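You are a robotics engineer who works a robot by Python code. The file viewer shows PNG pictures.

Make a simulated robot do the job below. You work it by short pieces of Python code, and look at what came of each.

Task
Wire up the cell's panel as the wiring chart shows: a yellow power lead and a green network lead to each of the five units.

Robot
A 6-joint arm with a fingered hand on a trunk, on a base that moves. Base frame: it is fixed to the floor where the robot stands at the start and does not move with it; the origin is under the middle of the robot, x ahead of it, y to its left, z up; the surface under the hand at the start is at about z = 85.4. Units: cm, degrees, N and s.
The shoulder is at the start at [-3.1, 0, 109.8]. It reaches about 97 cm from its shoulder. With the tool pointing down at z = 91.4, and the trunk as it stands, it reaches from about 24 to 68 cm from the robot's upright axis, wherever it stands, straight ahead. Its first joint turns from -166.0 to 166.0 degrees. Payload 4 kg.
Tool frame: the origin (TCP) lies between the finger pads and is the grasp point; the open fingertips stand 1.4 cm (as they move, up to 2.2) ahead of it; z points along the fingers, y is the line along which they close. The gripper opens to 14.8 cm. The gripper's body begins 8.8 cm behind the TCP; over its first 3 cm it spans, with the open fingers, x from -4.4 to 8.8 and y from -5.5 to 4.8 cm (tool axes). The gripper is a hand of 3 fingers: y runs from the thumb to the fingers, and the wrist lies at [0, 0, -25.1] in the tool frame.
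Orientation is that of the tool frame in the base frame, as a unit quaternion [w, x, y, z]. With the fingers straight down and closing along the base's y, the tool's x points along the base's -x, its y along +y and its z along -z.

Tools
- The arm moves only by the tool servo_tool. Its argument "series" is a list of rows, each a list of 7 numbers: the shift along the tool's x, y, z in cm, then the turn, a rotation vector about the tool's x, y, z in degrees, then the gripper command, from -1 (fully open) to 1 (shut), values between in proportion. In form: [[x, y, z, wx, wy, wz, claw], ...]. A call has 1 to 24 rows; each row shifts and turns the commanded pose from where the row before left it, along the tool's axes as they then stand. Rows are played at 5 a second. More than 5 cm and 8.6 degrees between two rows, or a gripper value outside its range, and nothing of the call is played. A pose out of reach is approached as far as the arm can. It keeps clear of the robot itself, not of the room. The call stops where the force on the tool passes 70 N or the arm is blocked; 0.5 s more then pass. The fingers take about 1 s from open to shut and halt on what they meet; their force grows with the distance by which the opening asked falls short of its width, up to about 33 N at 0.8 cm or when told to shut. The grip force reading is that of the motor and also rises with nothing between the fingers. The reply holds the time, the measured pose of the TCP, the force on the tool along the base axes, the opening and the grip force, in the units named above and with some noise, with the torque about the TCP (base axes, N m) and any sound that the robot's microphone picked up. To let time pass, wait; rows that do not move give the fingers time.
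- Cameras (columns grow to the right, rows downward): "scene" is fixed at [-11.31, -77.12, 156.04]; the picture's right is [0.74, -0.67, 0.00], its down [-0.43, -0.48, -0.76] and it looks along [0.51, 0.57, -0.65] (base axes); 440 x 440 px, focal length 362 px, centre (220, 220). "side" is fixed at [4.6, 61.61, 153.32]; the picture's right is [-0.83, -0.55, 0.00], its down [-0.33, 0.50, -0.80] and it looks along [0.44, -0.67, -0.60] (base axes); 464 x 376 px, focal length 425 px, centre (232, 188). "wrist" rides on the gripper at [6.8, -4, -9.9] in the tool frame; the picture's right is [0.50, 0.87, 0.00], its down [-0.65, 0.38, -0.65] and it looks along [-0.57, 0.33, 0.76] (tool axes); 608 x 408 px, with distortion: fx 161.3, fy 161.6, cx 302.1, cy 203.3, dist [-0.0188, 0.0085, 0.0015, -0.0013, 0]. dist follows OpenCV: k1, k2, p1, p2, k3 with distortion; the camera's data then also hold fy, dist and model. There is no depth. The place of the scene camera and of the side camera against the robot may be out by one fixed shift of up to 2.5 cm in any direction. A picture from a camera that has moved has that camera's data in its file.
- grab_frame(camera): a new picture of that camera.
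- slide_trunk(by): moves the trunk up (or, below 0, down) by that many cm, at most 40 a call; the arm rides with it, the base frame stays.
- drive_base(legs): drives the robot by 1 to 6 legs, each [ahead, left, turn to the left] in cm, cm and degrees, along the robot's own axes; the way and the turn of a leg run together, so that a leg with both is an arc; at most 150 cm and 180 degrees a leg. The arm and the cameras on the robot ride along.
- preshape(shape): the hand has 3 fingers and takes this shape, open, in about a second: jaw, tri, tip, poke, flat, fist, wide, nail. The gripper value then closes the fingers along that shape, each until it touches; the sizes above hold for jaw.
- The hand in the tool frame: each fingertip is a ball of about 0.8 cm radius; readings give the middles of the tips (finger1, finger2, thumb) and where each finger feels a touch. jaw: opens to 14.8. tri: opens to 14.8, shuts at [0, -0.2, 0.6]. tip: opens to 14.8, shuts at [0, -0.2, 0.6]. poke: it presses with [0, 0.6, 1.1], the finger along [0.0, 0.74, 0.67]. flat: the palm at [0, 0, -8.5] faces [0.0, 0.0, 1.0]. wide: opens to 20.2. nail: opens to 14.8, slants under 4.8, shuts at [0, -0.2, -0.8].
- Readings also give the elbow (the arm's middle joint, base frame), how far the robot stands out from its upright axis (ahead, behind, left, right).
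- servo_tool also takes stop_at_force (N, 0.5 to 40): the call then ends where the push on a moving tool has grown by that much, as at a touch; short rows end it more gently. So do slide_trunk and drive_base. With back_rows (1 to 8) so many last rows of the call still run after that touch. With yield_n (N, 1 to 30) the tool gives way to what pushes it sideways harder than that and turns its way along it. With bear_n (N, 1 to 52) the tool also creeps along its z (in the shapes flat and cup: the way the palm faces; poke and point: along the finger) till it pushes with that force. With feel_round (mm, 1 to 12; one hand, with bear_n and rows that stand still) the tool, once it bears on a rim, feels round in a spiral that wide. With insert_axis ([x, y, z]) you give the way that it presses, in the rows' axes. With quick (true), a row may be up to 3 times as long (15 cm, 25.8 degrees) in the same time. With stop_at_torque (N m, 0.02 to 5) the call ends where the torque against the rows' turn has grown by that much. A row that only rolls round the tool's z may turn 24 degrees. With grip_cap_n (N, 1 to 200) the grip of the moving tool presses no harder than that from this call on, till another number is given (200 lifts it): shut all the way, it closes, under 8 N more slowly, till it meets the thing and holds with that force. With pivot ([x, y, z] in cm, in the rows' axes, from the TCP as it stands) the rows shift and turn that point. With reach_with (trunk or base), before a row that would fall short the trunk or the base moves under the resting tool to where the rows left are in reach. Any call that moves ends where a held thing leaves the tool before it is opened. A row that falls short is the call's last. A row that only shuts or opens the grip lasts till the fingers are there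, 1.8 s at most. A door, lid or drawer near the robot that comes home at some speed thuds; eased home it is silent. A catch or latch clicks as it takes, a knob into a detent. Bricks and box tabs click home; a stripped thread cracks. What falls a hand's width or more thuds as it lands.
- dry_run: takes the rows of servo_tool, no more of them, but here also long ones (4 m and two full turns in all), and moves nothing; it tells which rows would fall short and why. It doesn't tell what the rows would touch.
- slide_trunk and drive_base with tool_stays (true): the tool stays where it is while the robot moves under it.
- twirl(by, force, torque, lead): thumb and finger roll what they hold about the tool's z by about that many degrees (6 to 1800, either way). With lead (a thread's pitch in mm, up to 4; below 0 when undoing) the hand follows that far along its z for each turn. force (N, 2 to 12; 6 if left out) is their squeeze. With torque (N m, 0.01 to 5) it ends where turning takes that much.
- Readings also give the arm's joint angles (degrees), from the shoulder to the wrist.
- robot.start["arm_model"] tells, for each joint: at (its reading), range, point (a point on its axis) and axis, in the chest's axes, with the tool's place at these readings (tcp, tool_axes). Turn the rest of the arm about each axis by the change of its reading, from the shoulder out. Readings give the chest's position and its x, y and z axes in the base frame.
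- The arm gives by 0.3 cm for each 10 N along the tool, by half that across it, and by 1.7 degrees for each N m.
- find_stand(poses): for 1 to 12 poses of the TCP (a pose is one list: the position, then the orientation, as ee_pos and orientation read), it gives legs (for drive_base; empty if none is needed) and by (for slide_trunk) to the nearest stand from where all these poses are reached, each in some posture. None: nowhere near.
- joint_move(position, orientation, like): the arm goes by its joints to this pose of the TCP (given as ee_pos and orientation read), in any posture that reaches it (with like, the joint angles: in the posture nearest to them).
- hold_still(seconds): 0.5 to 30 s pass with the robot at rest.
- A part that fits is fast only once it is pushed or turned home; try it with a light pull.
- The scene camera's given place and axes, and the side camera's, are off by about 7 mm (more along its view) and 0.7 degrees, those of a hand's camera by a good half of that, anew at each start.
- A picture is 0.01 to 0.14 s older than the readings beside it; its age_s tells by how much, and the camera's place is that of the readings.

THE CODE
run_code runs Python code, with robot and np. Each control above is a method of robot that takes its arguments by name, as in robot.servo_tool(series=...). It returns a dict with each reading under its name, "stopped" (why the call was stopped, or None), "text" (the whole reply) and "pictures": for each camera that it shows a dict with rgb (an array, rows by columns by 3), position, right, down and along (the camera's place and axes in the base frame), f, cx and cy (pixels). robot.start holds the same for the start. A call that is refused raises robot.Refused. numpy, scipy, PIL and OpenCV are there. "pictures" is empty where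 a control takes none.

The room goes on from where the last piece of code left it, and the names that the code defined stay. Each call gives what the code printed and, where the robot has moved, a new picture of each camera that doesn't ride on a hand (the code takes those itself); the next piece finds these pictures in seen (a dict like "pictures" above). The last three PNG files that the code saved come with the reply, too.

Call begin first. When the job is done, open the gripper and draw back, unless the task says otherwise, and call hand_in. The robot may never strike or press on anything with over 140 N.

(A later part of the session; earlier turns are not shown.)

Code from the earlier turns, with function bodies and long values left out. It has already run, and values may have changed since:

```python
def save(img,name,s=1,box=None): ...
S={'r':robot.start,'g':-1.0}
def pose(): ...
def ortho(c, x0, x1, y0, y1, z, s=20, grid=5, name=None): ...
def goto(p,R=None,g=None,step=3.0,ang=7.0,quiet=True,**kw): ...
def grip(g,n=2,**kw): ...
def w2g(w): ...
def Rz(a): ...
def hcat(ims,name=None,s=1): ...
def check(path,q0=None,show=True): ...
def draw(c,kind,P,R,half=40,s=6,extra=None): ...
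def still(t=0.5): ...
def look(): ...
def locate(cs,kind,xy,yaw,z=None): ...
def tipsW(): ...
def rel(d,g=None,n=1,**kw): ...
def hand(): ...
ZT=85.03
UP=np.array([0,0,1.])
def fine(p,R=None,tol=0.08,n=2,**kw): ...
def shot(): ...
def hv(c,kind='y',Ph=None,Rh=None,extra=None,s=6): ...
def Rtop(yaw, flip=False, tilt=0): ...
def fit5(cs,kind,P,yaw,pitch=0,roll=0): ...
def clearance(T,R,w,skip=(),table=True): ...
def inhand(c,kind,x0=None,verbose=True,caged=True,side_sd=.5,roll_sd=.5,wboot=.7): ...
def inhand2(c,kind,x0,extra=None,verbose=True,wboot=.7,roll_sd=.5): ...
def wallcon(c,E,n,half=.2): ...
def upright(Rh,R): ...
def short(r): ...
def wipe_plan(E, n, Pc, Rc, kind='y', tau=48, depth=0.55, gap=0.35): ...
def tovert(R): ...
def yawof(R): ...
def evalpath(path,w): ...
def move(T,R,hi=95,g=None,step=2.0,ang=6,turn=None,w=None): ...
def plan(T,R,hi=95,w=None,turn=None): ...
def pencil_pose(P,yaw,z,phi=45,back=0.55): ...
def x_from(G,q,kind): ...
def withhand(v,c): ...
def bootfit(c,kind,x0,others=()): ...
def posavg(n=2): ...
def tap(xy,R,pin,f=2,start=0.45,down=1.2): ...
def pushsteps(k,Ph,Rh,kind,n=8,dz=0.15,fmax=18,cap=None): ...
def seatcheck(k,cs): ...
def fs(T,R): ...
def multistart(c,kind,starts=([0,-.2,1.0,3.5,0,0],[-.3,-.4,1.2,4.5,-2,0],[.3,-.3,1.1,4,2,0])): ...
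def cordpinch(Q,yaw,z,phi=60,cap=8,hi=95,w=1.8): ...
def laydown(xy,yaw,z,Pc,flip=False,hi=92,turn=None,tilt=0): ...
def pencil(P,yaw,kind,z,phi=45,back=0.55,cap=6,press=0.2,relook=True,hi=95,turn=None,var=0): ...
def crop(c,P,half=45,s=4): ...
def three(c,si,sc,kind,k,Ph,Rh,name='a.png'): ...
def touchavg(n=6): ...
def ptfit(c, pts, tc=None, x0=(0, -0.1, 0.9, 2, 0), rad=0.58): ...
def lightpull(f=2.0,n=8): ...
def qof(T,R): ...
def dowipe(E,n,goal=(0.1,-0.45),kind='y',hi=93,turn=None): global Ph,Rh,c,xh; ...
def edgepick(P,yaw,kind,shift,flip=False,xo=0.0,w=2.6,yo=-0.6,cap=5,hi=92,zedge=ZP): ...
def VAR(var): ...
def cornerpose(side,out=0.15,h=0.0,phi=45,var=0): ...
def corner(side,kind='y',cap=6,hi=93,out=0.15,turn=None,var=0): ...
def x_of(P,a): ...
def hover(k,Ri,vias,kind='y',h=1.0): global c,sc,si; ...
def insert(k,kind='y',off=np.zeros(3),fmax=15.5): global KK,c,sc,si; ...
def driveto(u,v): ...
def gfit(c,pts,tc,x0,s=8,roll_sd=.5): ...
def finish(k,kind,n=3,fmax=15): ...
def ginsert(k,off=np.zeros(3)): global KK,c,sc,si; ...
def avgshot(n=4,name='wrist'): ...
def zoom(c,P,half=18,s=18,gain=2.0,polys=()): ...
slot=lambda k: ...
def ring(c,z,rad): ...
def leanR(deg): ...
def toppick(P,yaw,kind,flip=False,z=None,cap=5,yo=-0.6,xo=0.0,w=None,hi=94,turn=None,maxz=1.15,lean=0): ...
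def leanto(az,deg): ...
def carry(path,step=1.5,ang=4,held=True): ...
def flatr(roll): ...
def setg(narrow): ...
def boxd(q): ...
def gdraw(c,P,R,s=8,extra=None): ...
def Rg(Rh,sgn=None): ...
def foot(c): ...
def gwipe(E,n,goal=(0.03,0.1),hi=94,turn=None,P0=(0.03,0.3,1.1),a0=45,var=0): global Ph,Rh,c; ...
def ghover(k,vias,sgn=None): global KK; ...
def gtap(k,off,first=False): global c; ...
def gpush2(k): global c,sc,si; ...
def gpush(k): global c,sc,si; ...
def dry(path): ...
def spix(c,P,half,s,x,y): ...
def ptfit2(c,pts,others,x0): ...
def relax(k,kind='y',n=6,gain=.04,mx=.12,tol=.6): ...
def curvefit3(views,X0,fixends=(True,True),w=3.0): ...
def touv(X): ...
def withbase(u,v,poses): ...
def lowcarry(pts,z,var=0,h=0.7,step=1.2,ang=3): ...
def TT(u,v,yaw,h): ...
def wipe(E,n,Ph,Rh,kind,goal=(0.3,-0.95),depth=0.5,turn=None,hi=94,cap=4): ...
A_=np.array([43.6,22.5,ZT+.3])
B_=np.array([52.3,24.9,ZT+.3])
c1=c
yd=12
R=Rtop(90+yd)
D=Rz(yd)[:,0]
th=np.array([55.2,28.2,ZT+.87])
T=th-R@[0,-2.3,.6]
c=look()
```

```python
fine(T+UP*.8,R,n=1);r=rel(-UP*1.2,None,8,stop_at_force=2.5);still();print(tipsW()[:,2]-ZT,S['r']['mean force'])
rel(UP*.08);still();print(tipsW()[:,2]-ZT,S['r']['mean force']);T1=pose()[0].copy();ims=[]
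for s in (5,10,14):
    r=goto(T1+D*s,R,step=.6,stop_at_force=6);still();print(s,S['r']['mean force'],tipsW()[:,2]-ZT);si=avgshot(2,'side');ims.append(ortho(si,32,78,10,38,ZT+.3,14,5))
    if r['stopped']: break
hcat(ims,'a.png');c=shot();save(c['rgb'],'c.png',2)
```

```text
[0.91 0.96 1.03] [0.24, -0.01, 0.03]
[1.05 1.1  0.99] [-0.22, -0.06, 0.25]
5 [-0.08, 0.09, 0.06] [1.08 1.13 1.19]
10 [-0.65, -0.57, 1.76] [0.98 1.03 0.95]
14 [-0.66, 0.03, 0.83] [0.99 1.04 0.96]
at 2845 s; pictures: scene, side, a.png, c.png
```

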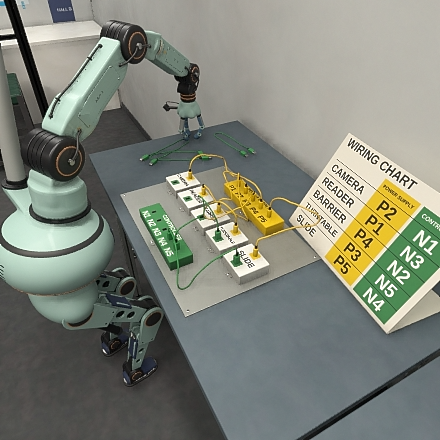

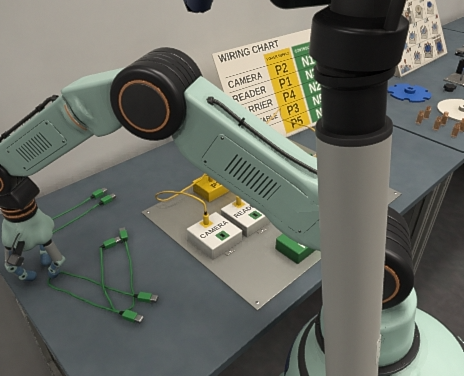

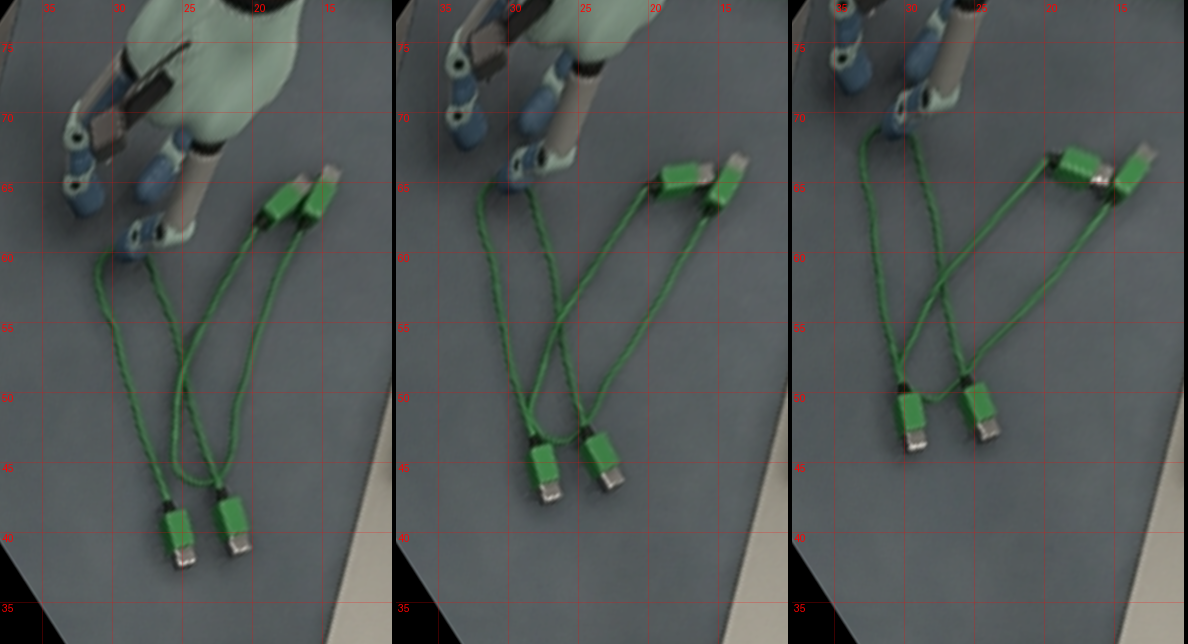

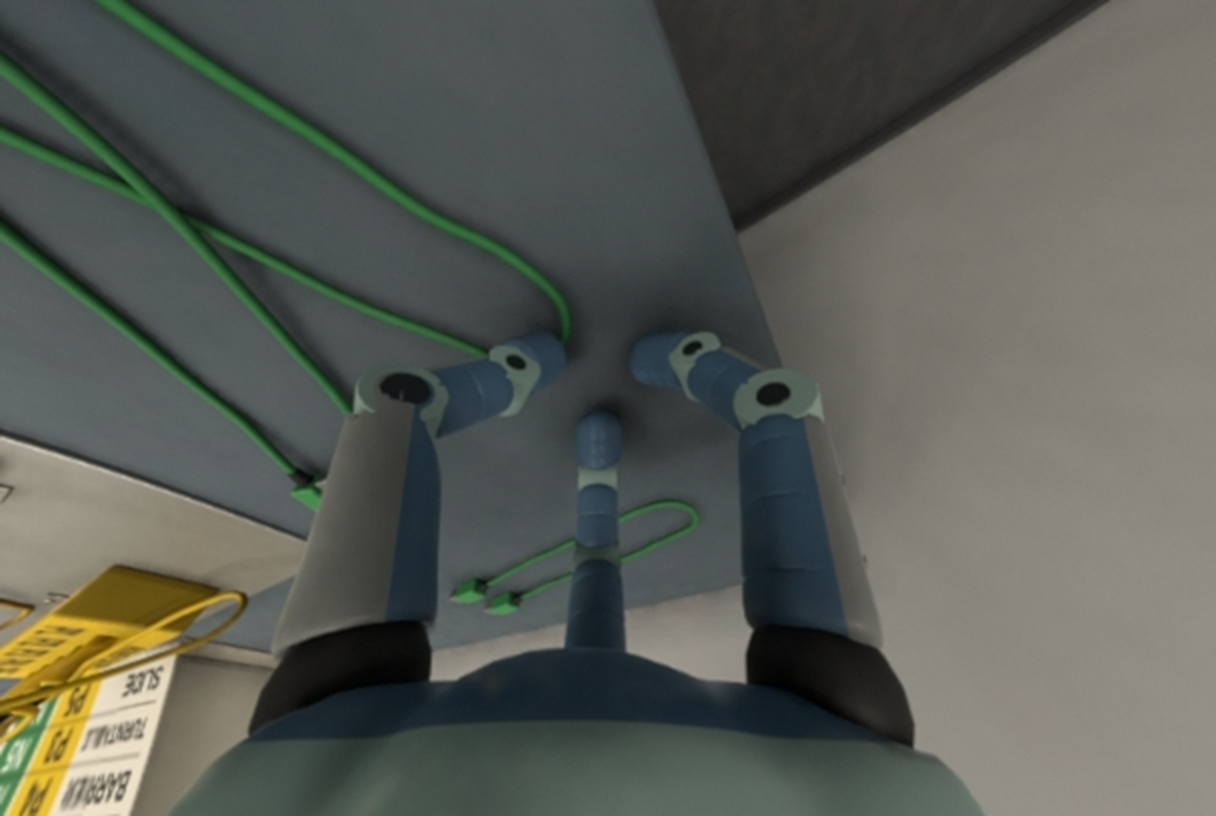

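```python
rel(-D*.6+UP*.3,None,1);rel(UP*5,None,3)
move(np.array([54,21,93.]),Rtop(76),hi=93,g=w2g(7));c=avgshot(5);ortho(c,42,72,10,36,ZT+.3,30,2,'a.png')
hcat([zoom(c,np.array([50,27.5,ZT+.4]),50,9,1.5)],'b.png');save(c['rgb'],'c.png',2)
```

```text
at 2850 s; pictures: scene, side, a.png, b.png, c.png
```

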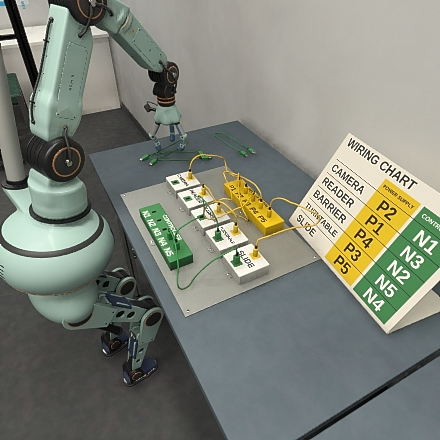

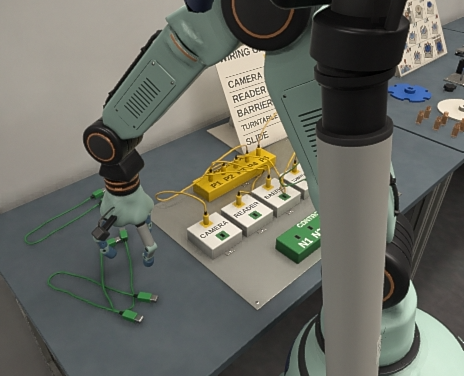

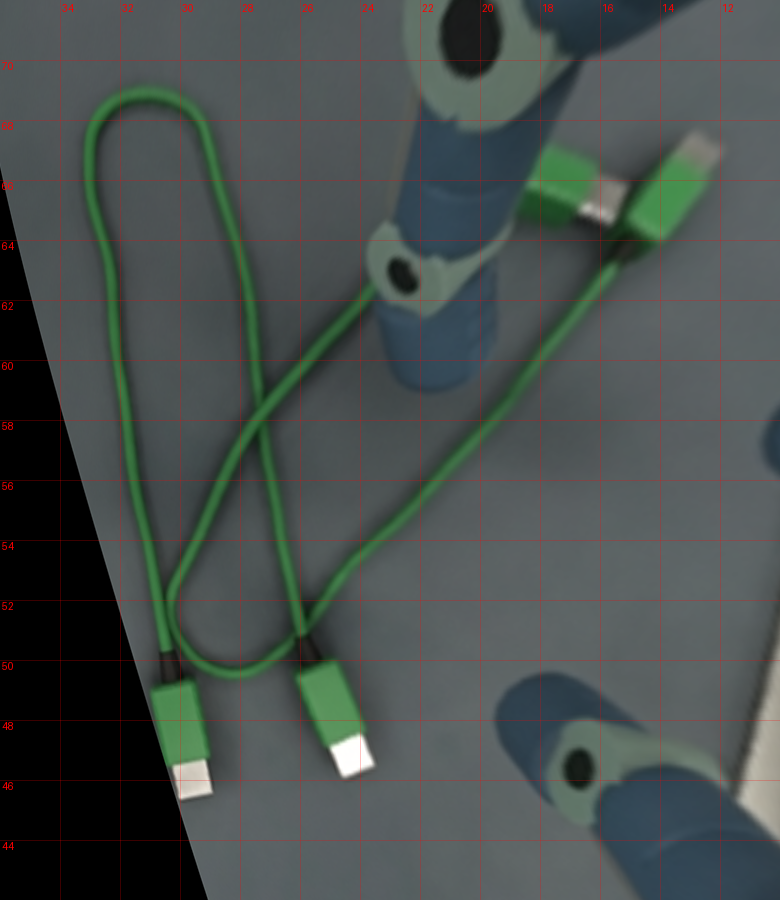

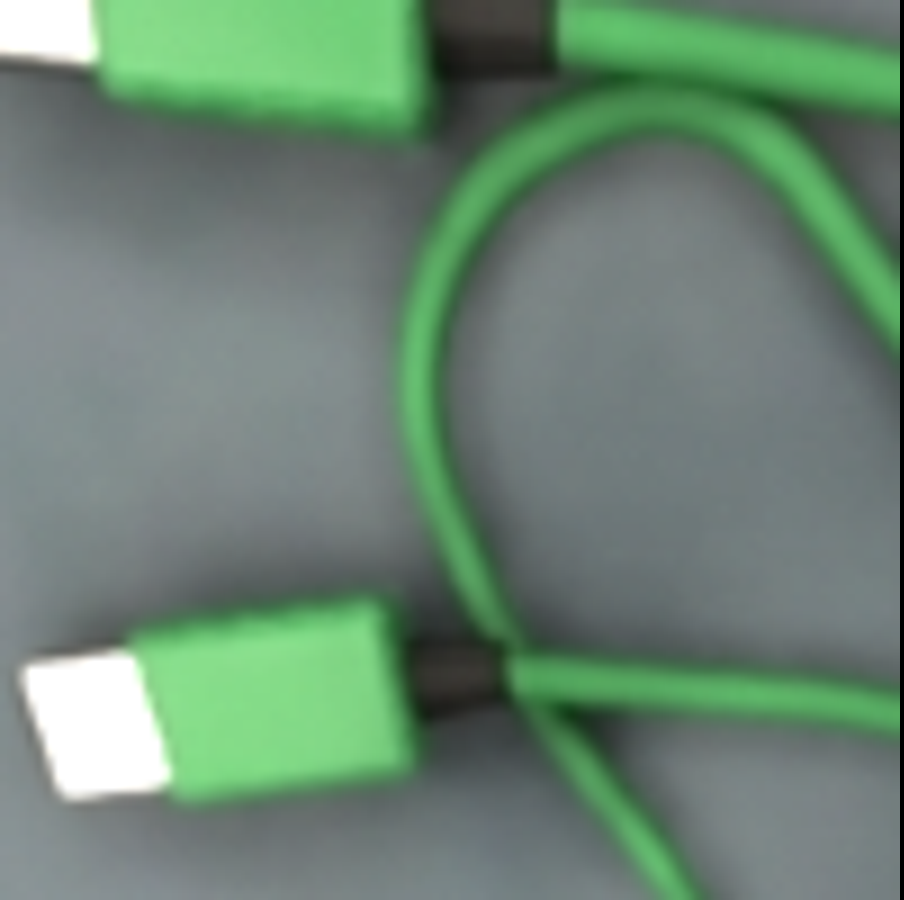

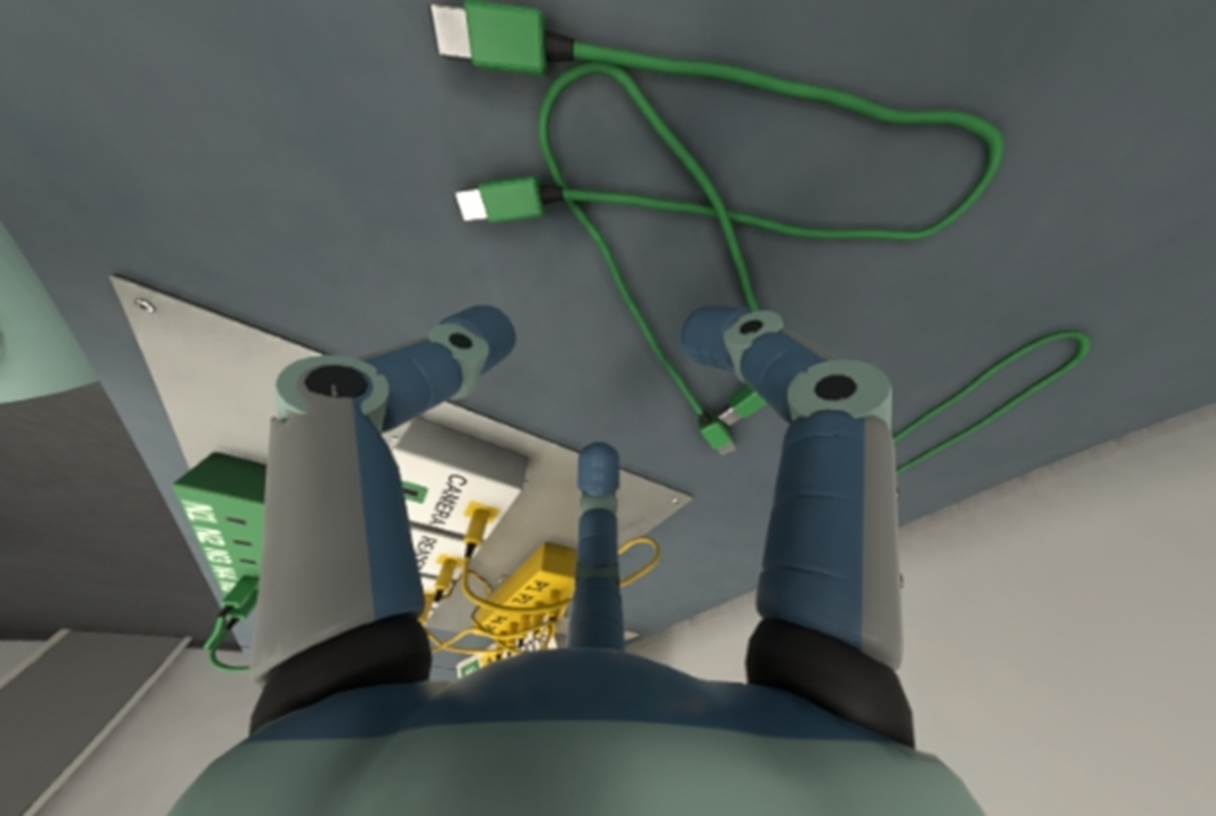

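```python
setg(False);P,yw=locate([c],'g',(48.5,25.0),-157,ZT)
ok=toppick(P,yw,'g',flip=True,hi=91,cap=6);print(ok);c=shot();hcat([hv(S['c0'],s=5),hv(c,s=5)],'a.png')
```

```text
plug [48.75 25.14 85.61] yaw -157.7 rms 0.108
down [0.81 0.79 0.89] None
tips [[1.12, 0.77, 0.59], [-1.24, 0.8, 0.49], [0.0, -1.73, 0.58]] w 1.71 gf 4.5 F [0.11, 0.2, -0.11] {'touch': [[0.92, 0.39, 0.56], [-1.13, 0.2, 0.44], [-0.14, -1.22, 0.57]]} None
True
at 2860 s; pictures: scene, side, a.png
```

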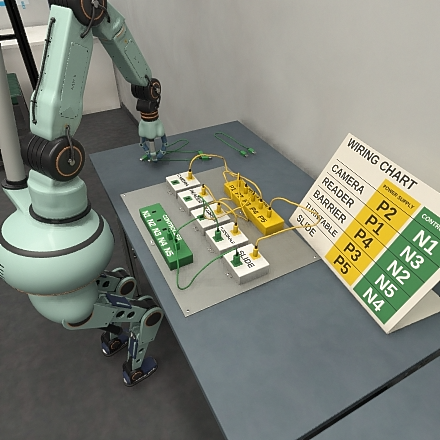

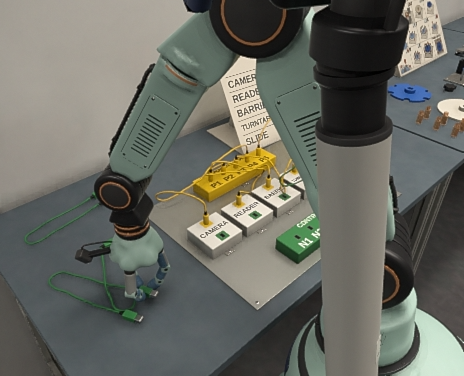

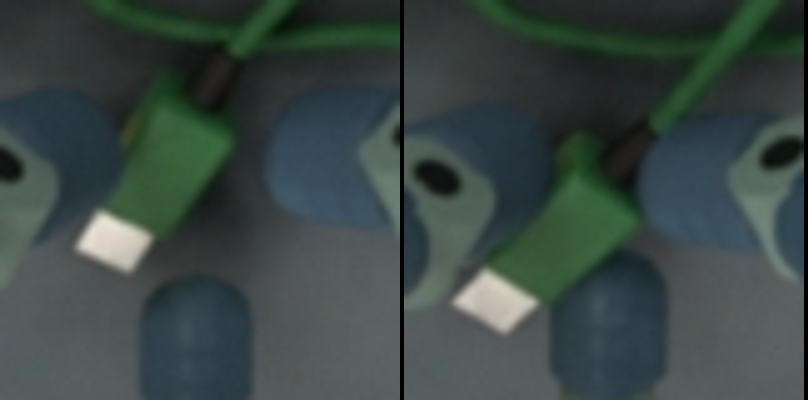

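```python
p0,R0=pose();R=Rtop(15);r=goto(p0+[5.7,1.6,0.3],R,step=.7,stop_at_force=3);c=avgshot(2);si=avgshot(2,'side');hand()
hcat([ortho(si,42,78,10,38,ZT+.3,18,2),ortho(c,42,66,16,36,ZT+.3,27,2)],'a.png');save(c['rgb'],'c.png',2)
```

```text
tips [[1.12, 0.77, 0.59], [-1.24, 0.8, 0.49], [0.0, -1.73, 0.58]] w 1.71 gf 4.6 F [-1.4, 0.1, 0.2] {'touch': [[0.92, 0.41, 0.72], [-1.1, 0.22, 0.5], [-0.1, -1.09, 0.54]]} None
at 2863 s; pictures: scene, side, a.png, c.png
```

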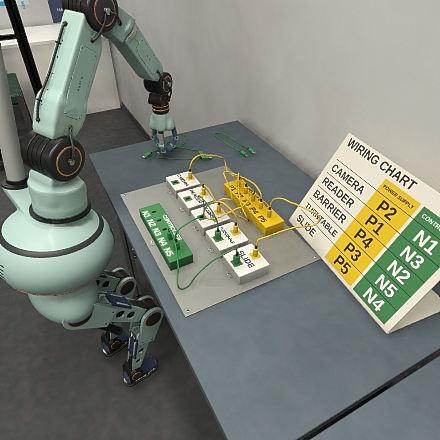

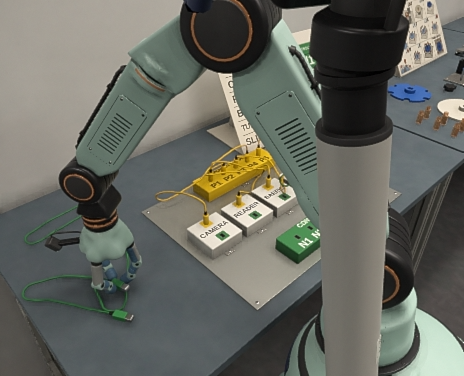

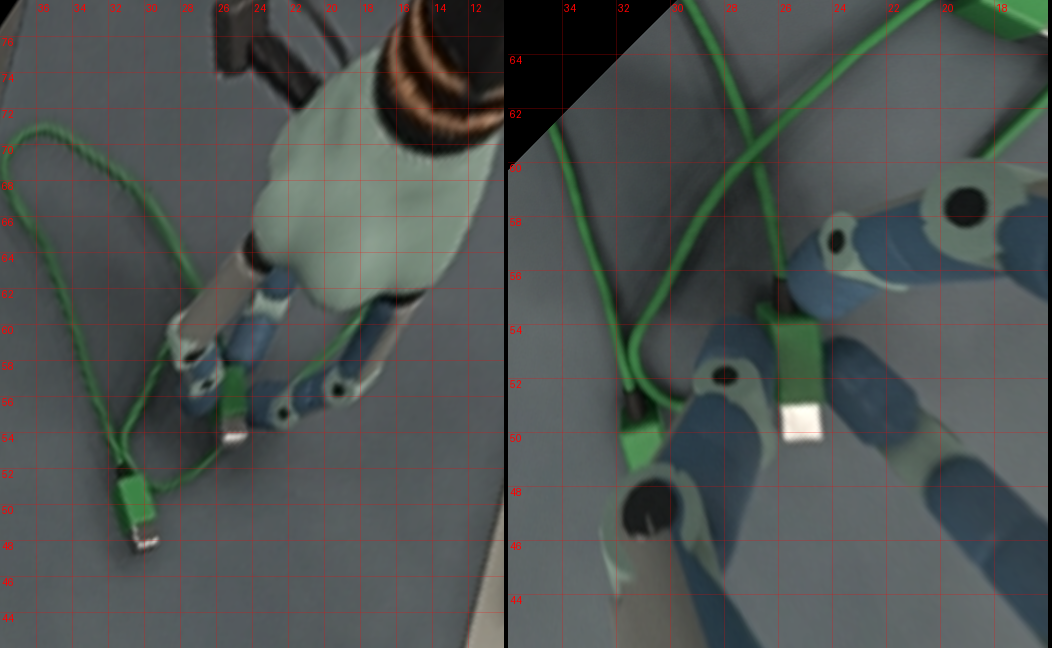

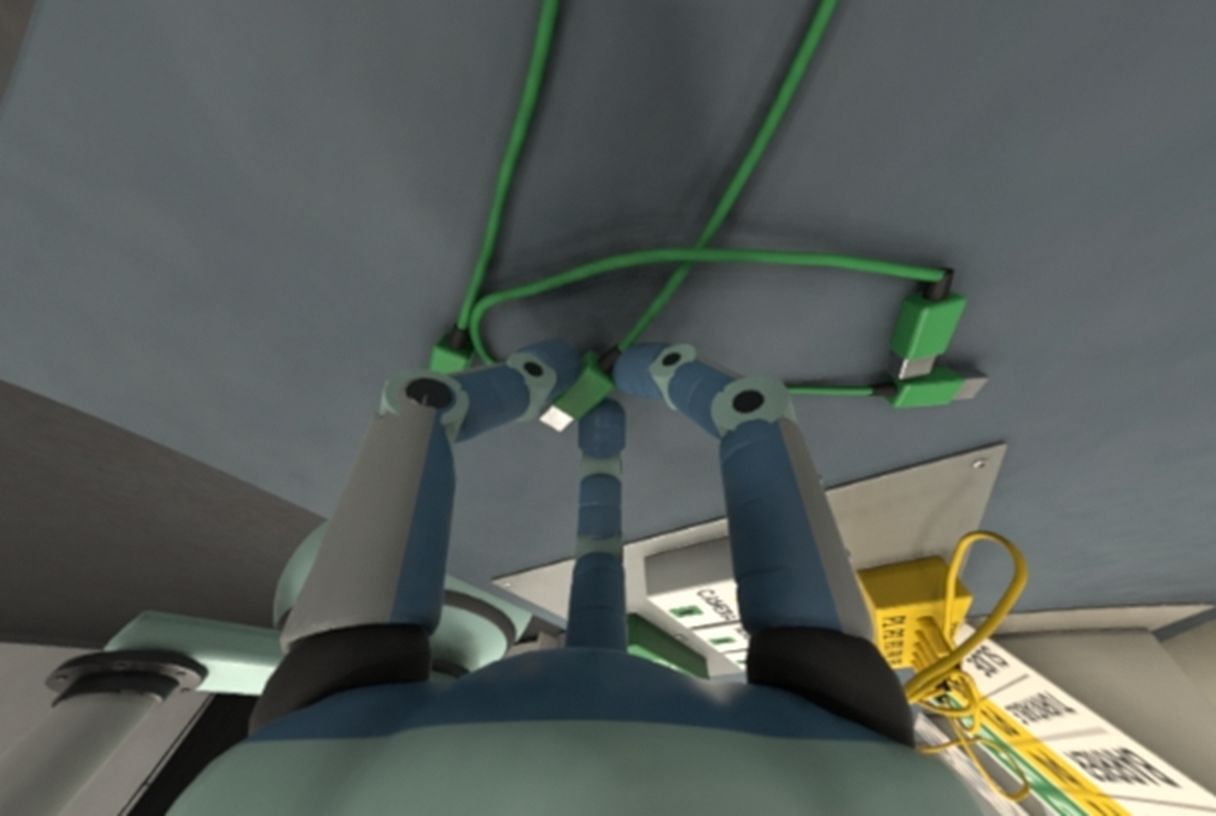

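```python
p0,R0=pose();R=Rtop(0);r=goto(p0+[2.3,0.9,-0.8],R,step=.5,ang=3,stop_at_force=4);still();print(S['r']['mean force']);si=avgshot(2,'side');im0=ortho(si,42,82,10,40,ZT+.3,16,2)
r=rel([0,0,-1.5],None,8,stop_at_force=2);print('laid: tips',tipsW()[:,2]-ZT,r.get('touch'))
grip(w2g(2.3),3);grip(w2g(2.7),1);rel([0,0,5],None,4);c=avgshot(2);si=avgshot(2,'side')
hcat([im0,ortho(si,42,82,10,40,ZT+.3,16,2),ortho(c,44,70,10,36,ZT+.3,25,2)],'a.png');save(c['rgb'],'c.png',2)
```

```text
[-0.17, 0.14, -0.06]
laid: tips [0.91 0.96 0.87] [[0.81, 0.37, 0.53], [-0.97, 0.16, 0.46], [-0.06, -1.15, 0.75]]
at 2871 s; pictures: scene, side, a.png, c.png
```

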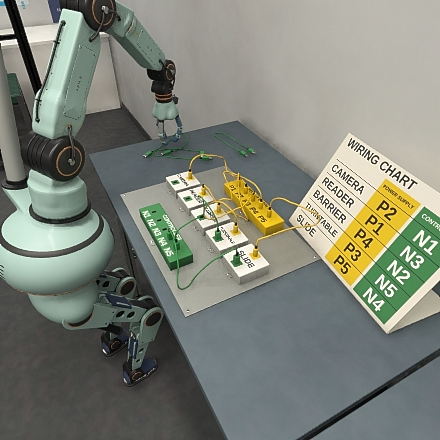

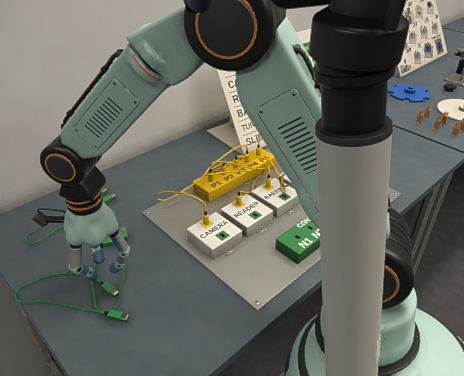

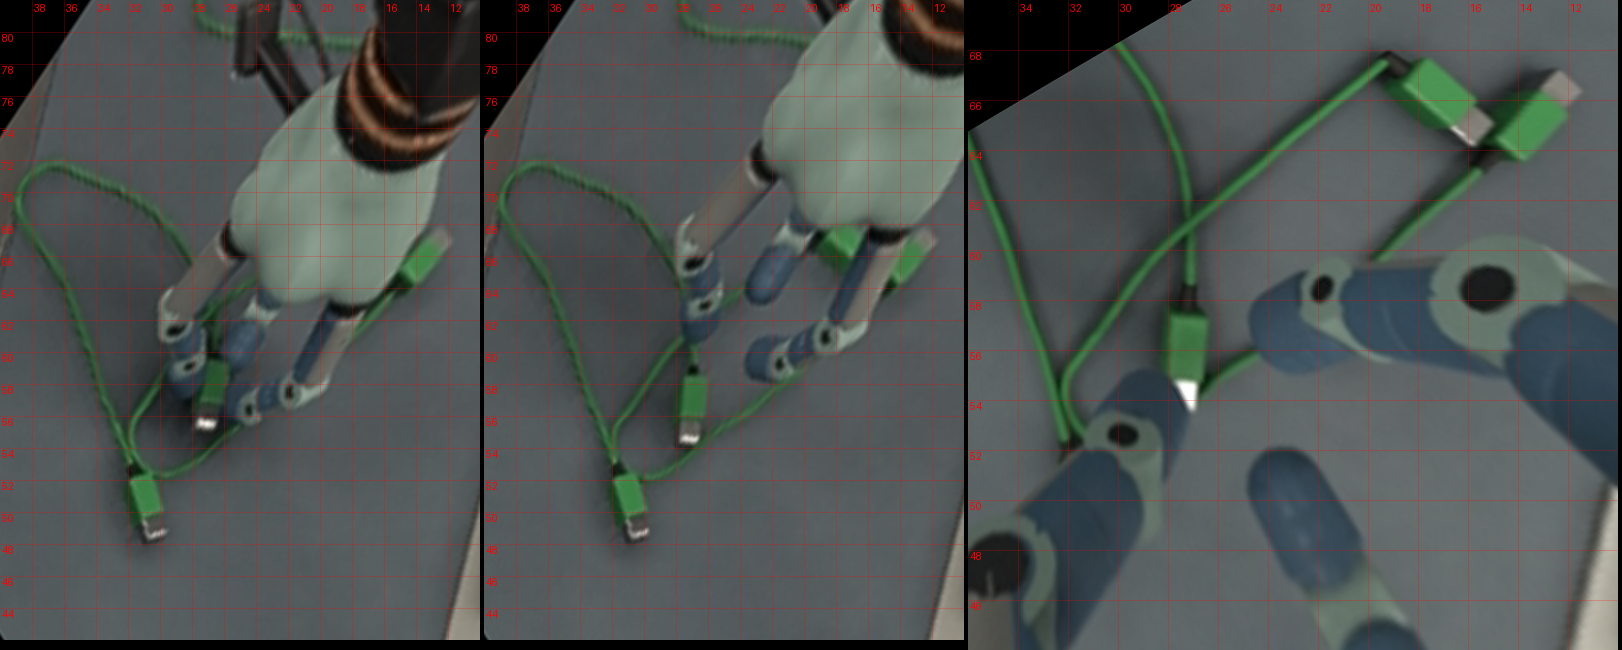

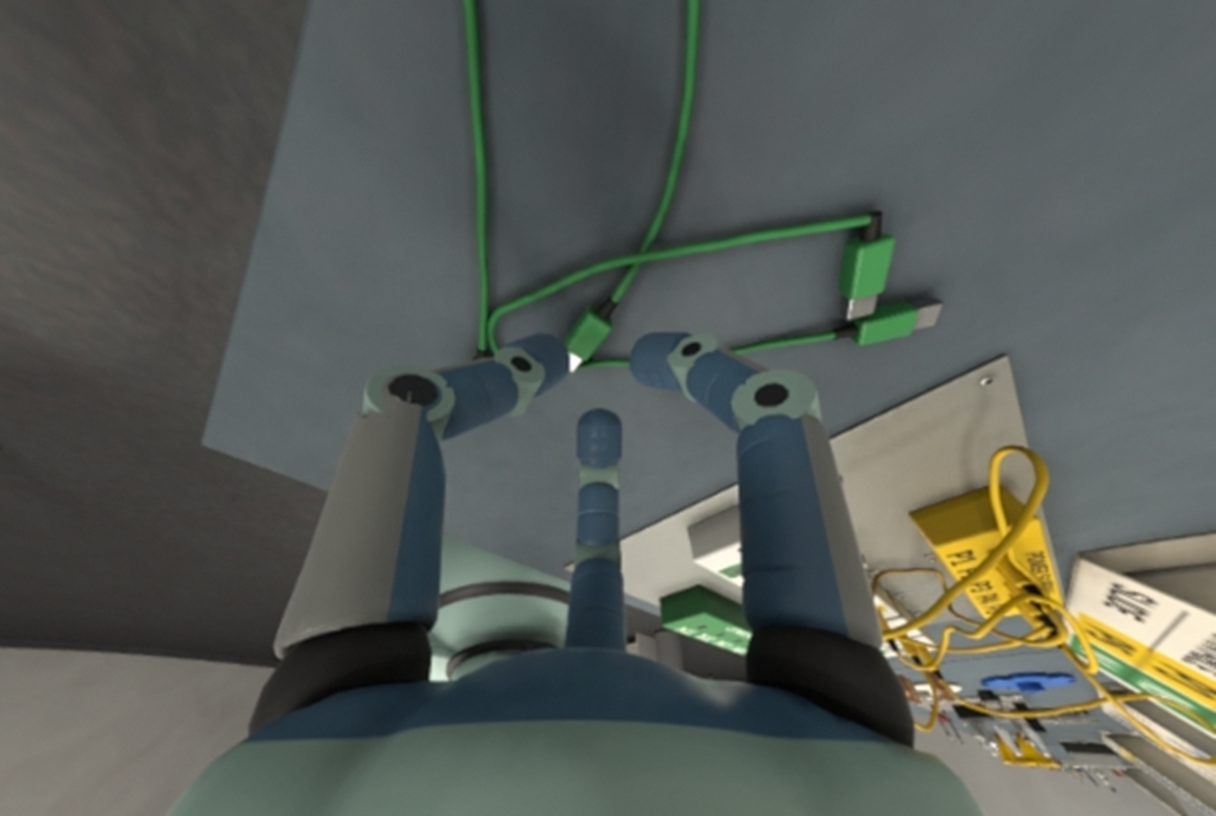

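```python
move(np.array([66,14.5,92.5]),Rtop(55),hi=93,g=w2g(7));c=avgshot(4)
P,R_,an=fit5([c],'g',np.array([66.3,17.2,ZT+.6]),-125,0,0);P2,y2=locate([c],'g',(65.2,13.5),-40,ZT)
hcat([ortho(c,60,72,9,23,ZT+.6,45,2),draw(c,'g',P,R_,40,7)],'a.png')
```

```text
fit [66.15 17.74 85.62] uv [59.71 33.53] [-133.38  -16.2   -57.77] rms 0.061
plug [64.81 14.32 85.61] yaw -40.0 rms 0.124
at 2874 s; pictures: scene, side, a.png
```

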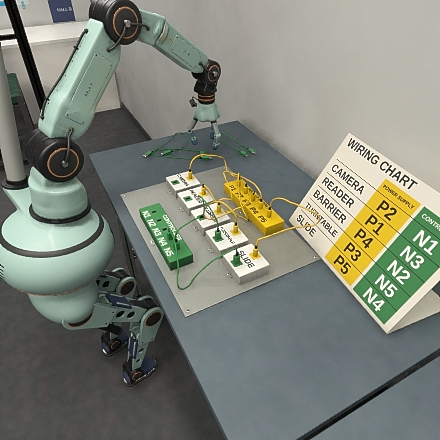

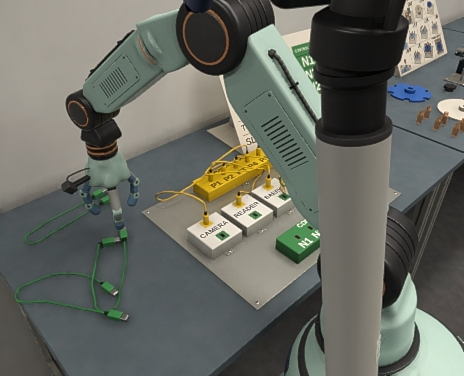

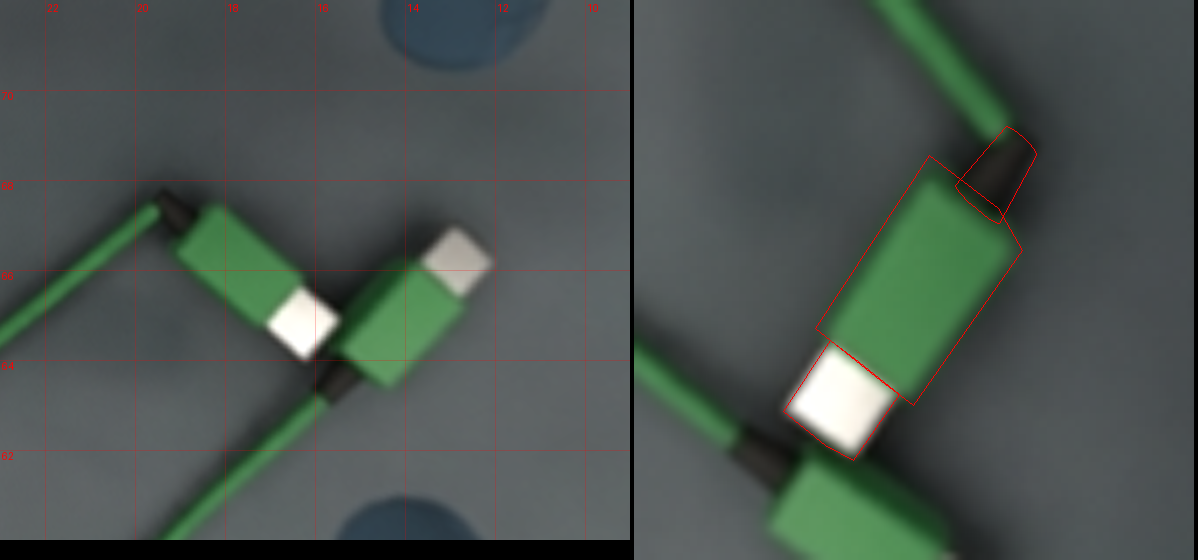

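```python
P,yw=locate([c],'g',(66.15,17.65),-131,ZT)
ok=toppick(P,yw,'g',flip=True,hi=90,cap=7,xo=-0.1);print(ok);c=shot();ims=[hv(S['c0'],s=5),hv(c,s=5)]
if ok:
    R=pose()[1];path=[(np.array([64,19,92.]),R),(np.array([58,22,100.]),R),(np.array([51,22,103.]),Rtop(55))]
    ok=carry(path,step=1.5);c=look();si=avgshot(2,'side');ims.append(zoom(si,np.array([56,26,88.]),70,5,1.2));save(c['rgb'],'c.png',2)
hcat(ims,'a.png')
```

```text
plug [66.14 17.81 85.61] yaw -131.9 rms 0.091
down [1.69 1.63 1.76] None
NOT DOWN
False
at 2880 s; pictures: scene, side, a.png
```

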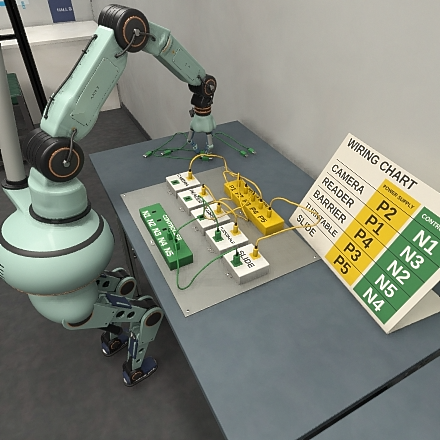

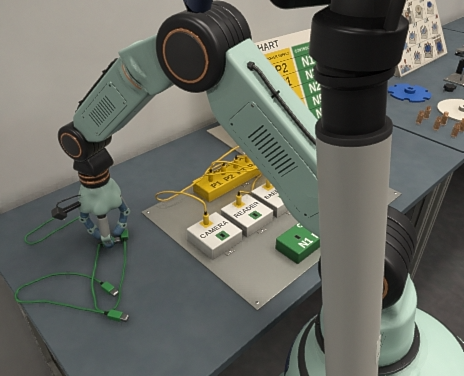

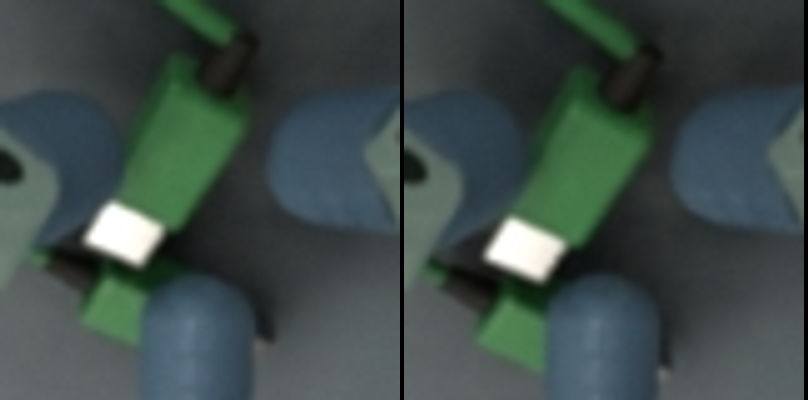

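```python
R=pose()[1];rel(UP*.3+R[:,0]*.55,None,2);r=rel([0,0,-1.3],None,7,stop_at_force=3);still();print(tipsW()[:,2]-ZT,S['r'].get('touch'));c0=shot();ims=[hv(c0,s=5)];ok=False
if max(tipsW()[:,2]-ZT)<1.15:
    rel(UP*.05);rel(-R[:,0]*.5,w2g(2.2),3);grip(1,3,grip_cap_n=7);rel(UP*1.5,None,3);still();hand();t=S['r'].get('touch');ok=bool(t and all(t));ims.append(hv(shot(),s=5))
if ok:
    R=pose()[1];path=[(np.array([64,19,92.]),R),(np.array([58,22,100.]),R),(np.array([51,22,103.]),Rtop(55))]
    ok=carry(path,step=1.5);c=look();si=avgshot(2,'side');ims.append(zoom(si,np.array([56,26,88.]),70,5,1.2));save(c['rgb'],'c.png',2)
hcat(ims,'a.png')
```

```text
[0.99 0.96 1.09] [[1.56, 1.27, 1.54], None, None]
tips [[1.26, 0.68, 0.52], [-1.15, 0.65, 0.45], [0.01, -1.93, 0.44]] w 2.17 gf 7.0 F [-0.26, -0.3, -0.19] {'touch': [[0.99, 0.21, 0.51], [-1.21, 0.16, 0.42], [-0.04, -1.37, 0.54]]} None
at 2892 s; pictures: scene, side, c.png, a.png
```

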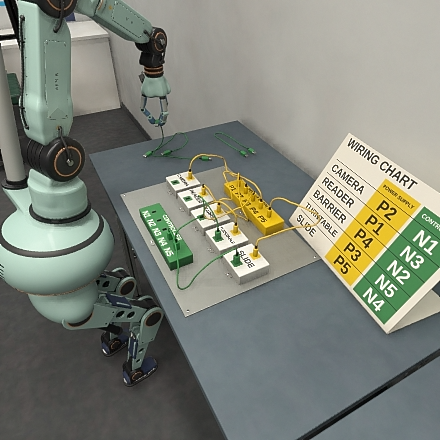

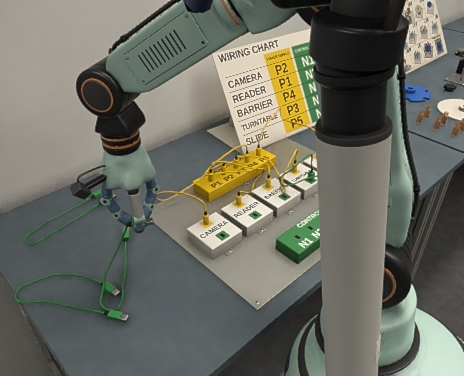

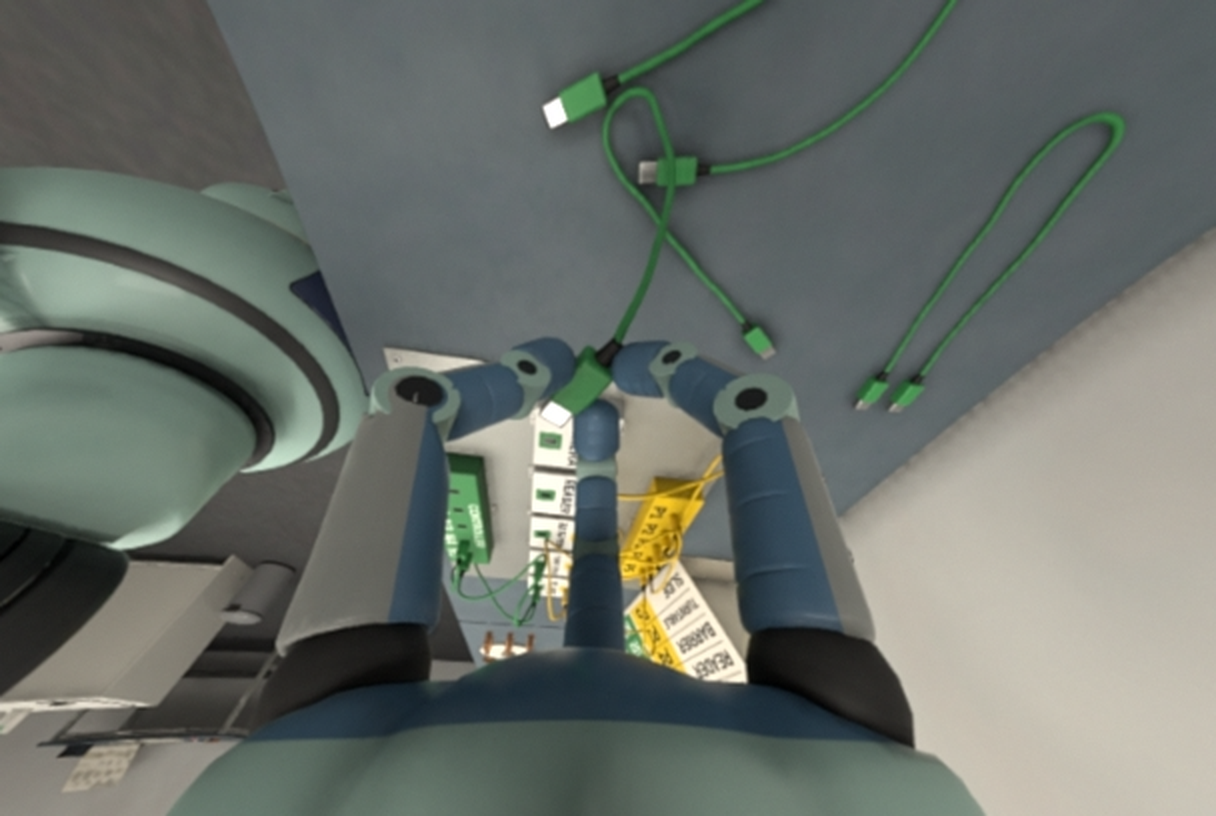

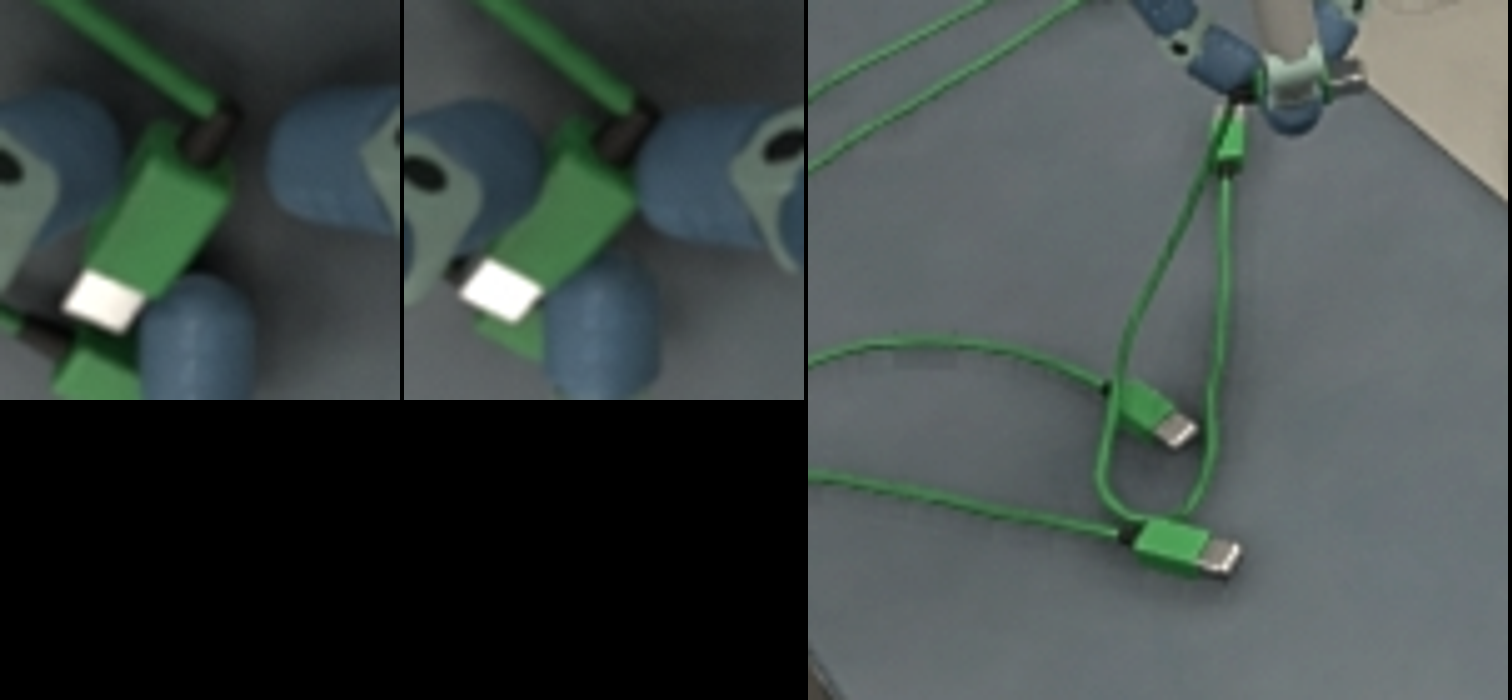

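```python
driveto(4,14);still();print(pose()[0]);Pc=np.array([0,-.55])
def TT(x,y,yaw,h): R=Rtop(yaw);return np.array([x,y,ZT+.87+h])-R@[Pc[0],Pc[1],.6],R
path=[TT(39,20,60,9),TT(37.5,19.5,62,1.0)];print(check(path),[clearance(T,R,2.2)[0] for T,R in path])
ok=carry(path,step=1.5,ang=5);r=rel([0,0,-1.5],None,8,stop_at_force=2);print('laid: tips',tipsW()[:,2]-ZT,r.get('touch'))
grip(w2g(2.6),3);grip(w2g(3.0),1);rel([0,0,8],None,5);c=avgshot(2);si=avgshot(2,'side')
hcat([ortho(si,30,75,5,40,ZT+.3,16,5)],'a.png');save(c['rgb'],'c.png',2)
```

```text
base [7.08, 12.74, 0.1] uv 3.713891046681175 14.094006289674395 None
[ 42.48  21.11 102.76]
[39.5 19.7 95.5] [-12.   1.   0. 127.  -3.  42.  44.] margin 20 err 0.00 j6min 42
[38.  19.2 87.5] [-11.  10.   0. 134.  -4.  27.  43.] margin 13 err 0.00 j6min 27
True [(9.0, 'table', 'f1.0tip'), (1.75, 'table', 'f1.0')]
laid: tips [1.18 1.29 1.2 ] [[0.74, 0.42, 0.62], [-0.87, 0.19, 0.44], [-0.07, -1.16, 0.49]]
at 2903 s; pictures: scene, side, a.png, c.png
```

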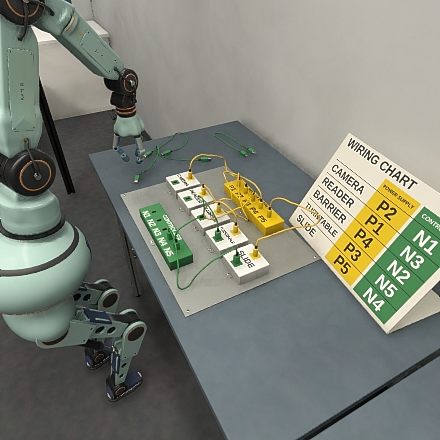

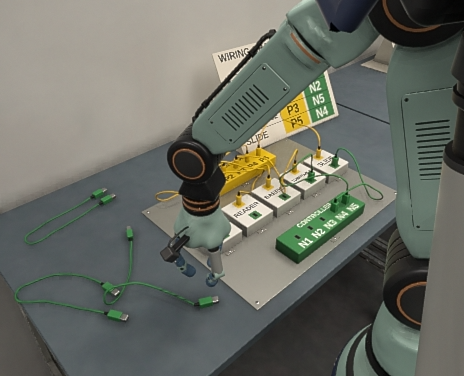

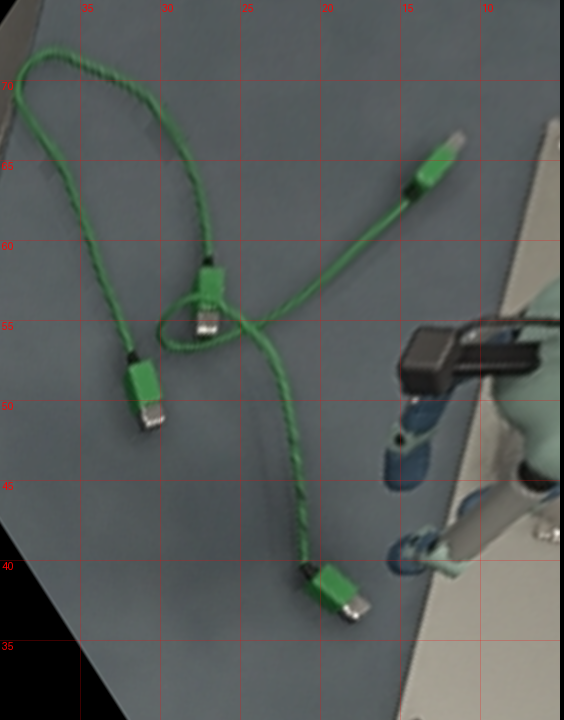

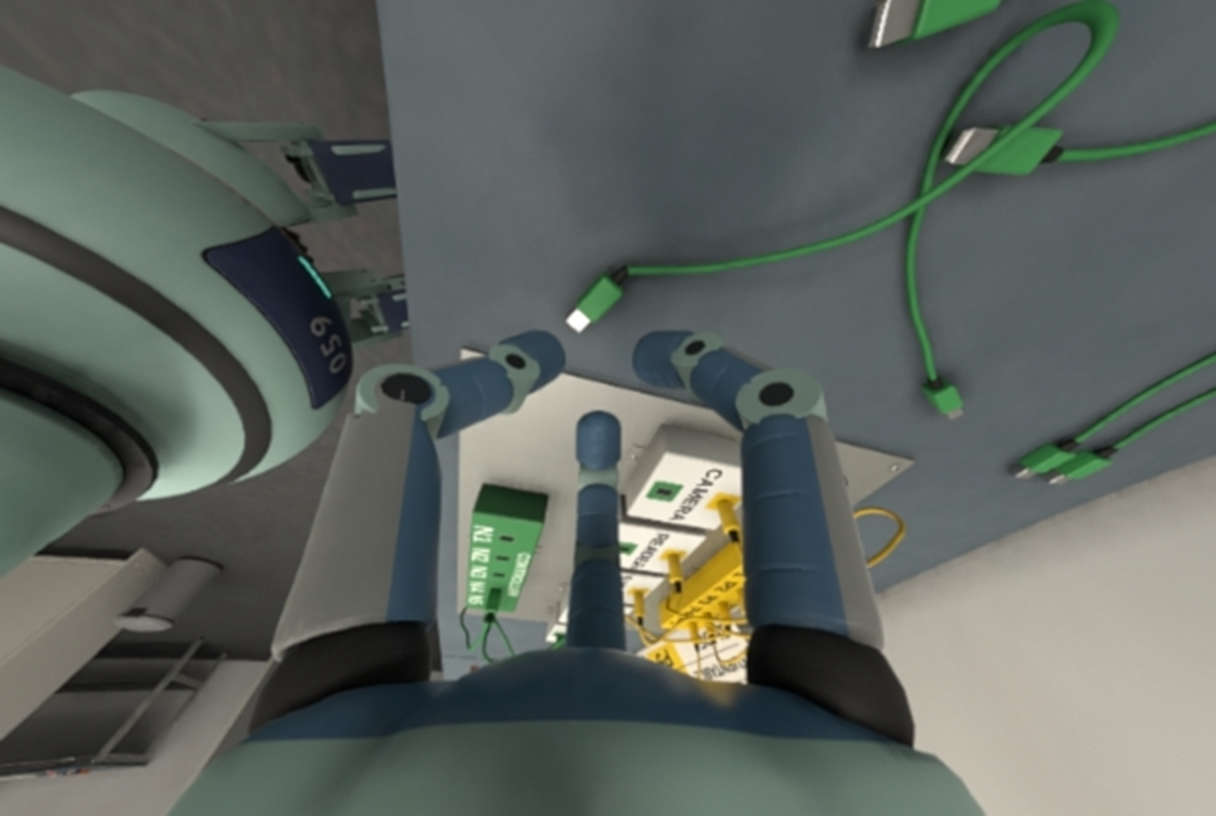

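```python
driveto(10,14);still();move(np.array([65,9.5,93.]),Rtop(55),hi=100,g=w2g(7));c=avgshot(4);c1=c
move(np.array([66,13,92.]),Rtop(0),hi=93,g=w2g(7));c=avgshot(4);si=avgshot(2,'side')
P,R_,an=fit5([c1,c,si],'g',np.array([64.7,12.9,ZT+.7]),-42,0,80)
hcat([ortho(c1,59,71,7,19,ZT+.7,40,2),draw(c1,'g',P,R_,35,7),draw(c,'g',P,R_,35,7)],'a.png')
```

```text
base [13.45, 10.66, 0.2] uv 10.400278352291046 13.651824427338136 None
fit [63.61 13.63 85.74] uv [58.27 28.92] [-40.26   4.29  93.56] rms 0.206
at 2913 s; pictures: scene, side, a.png
```

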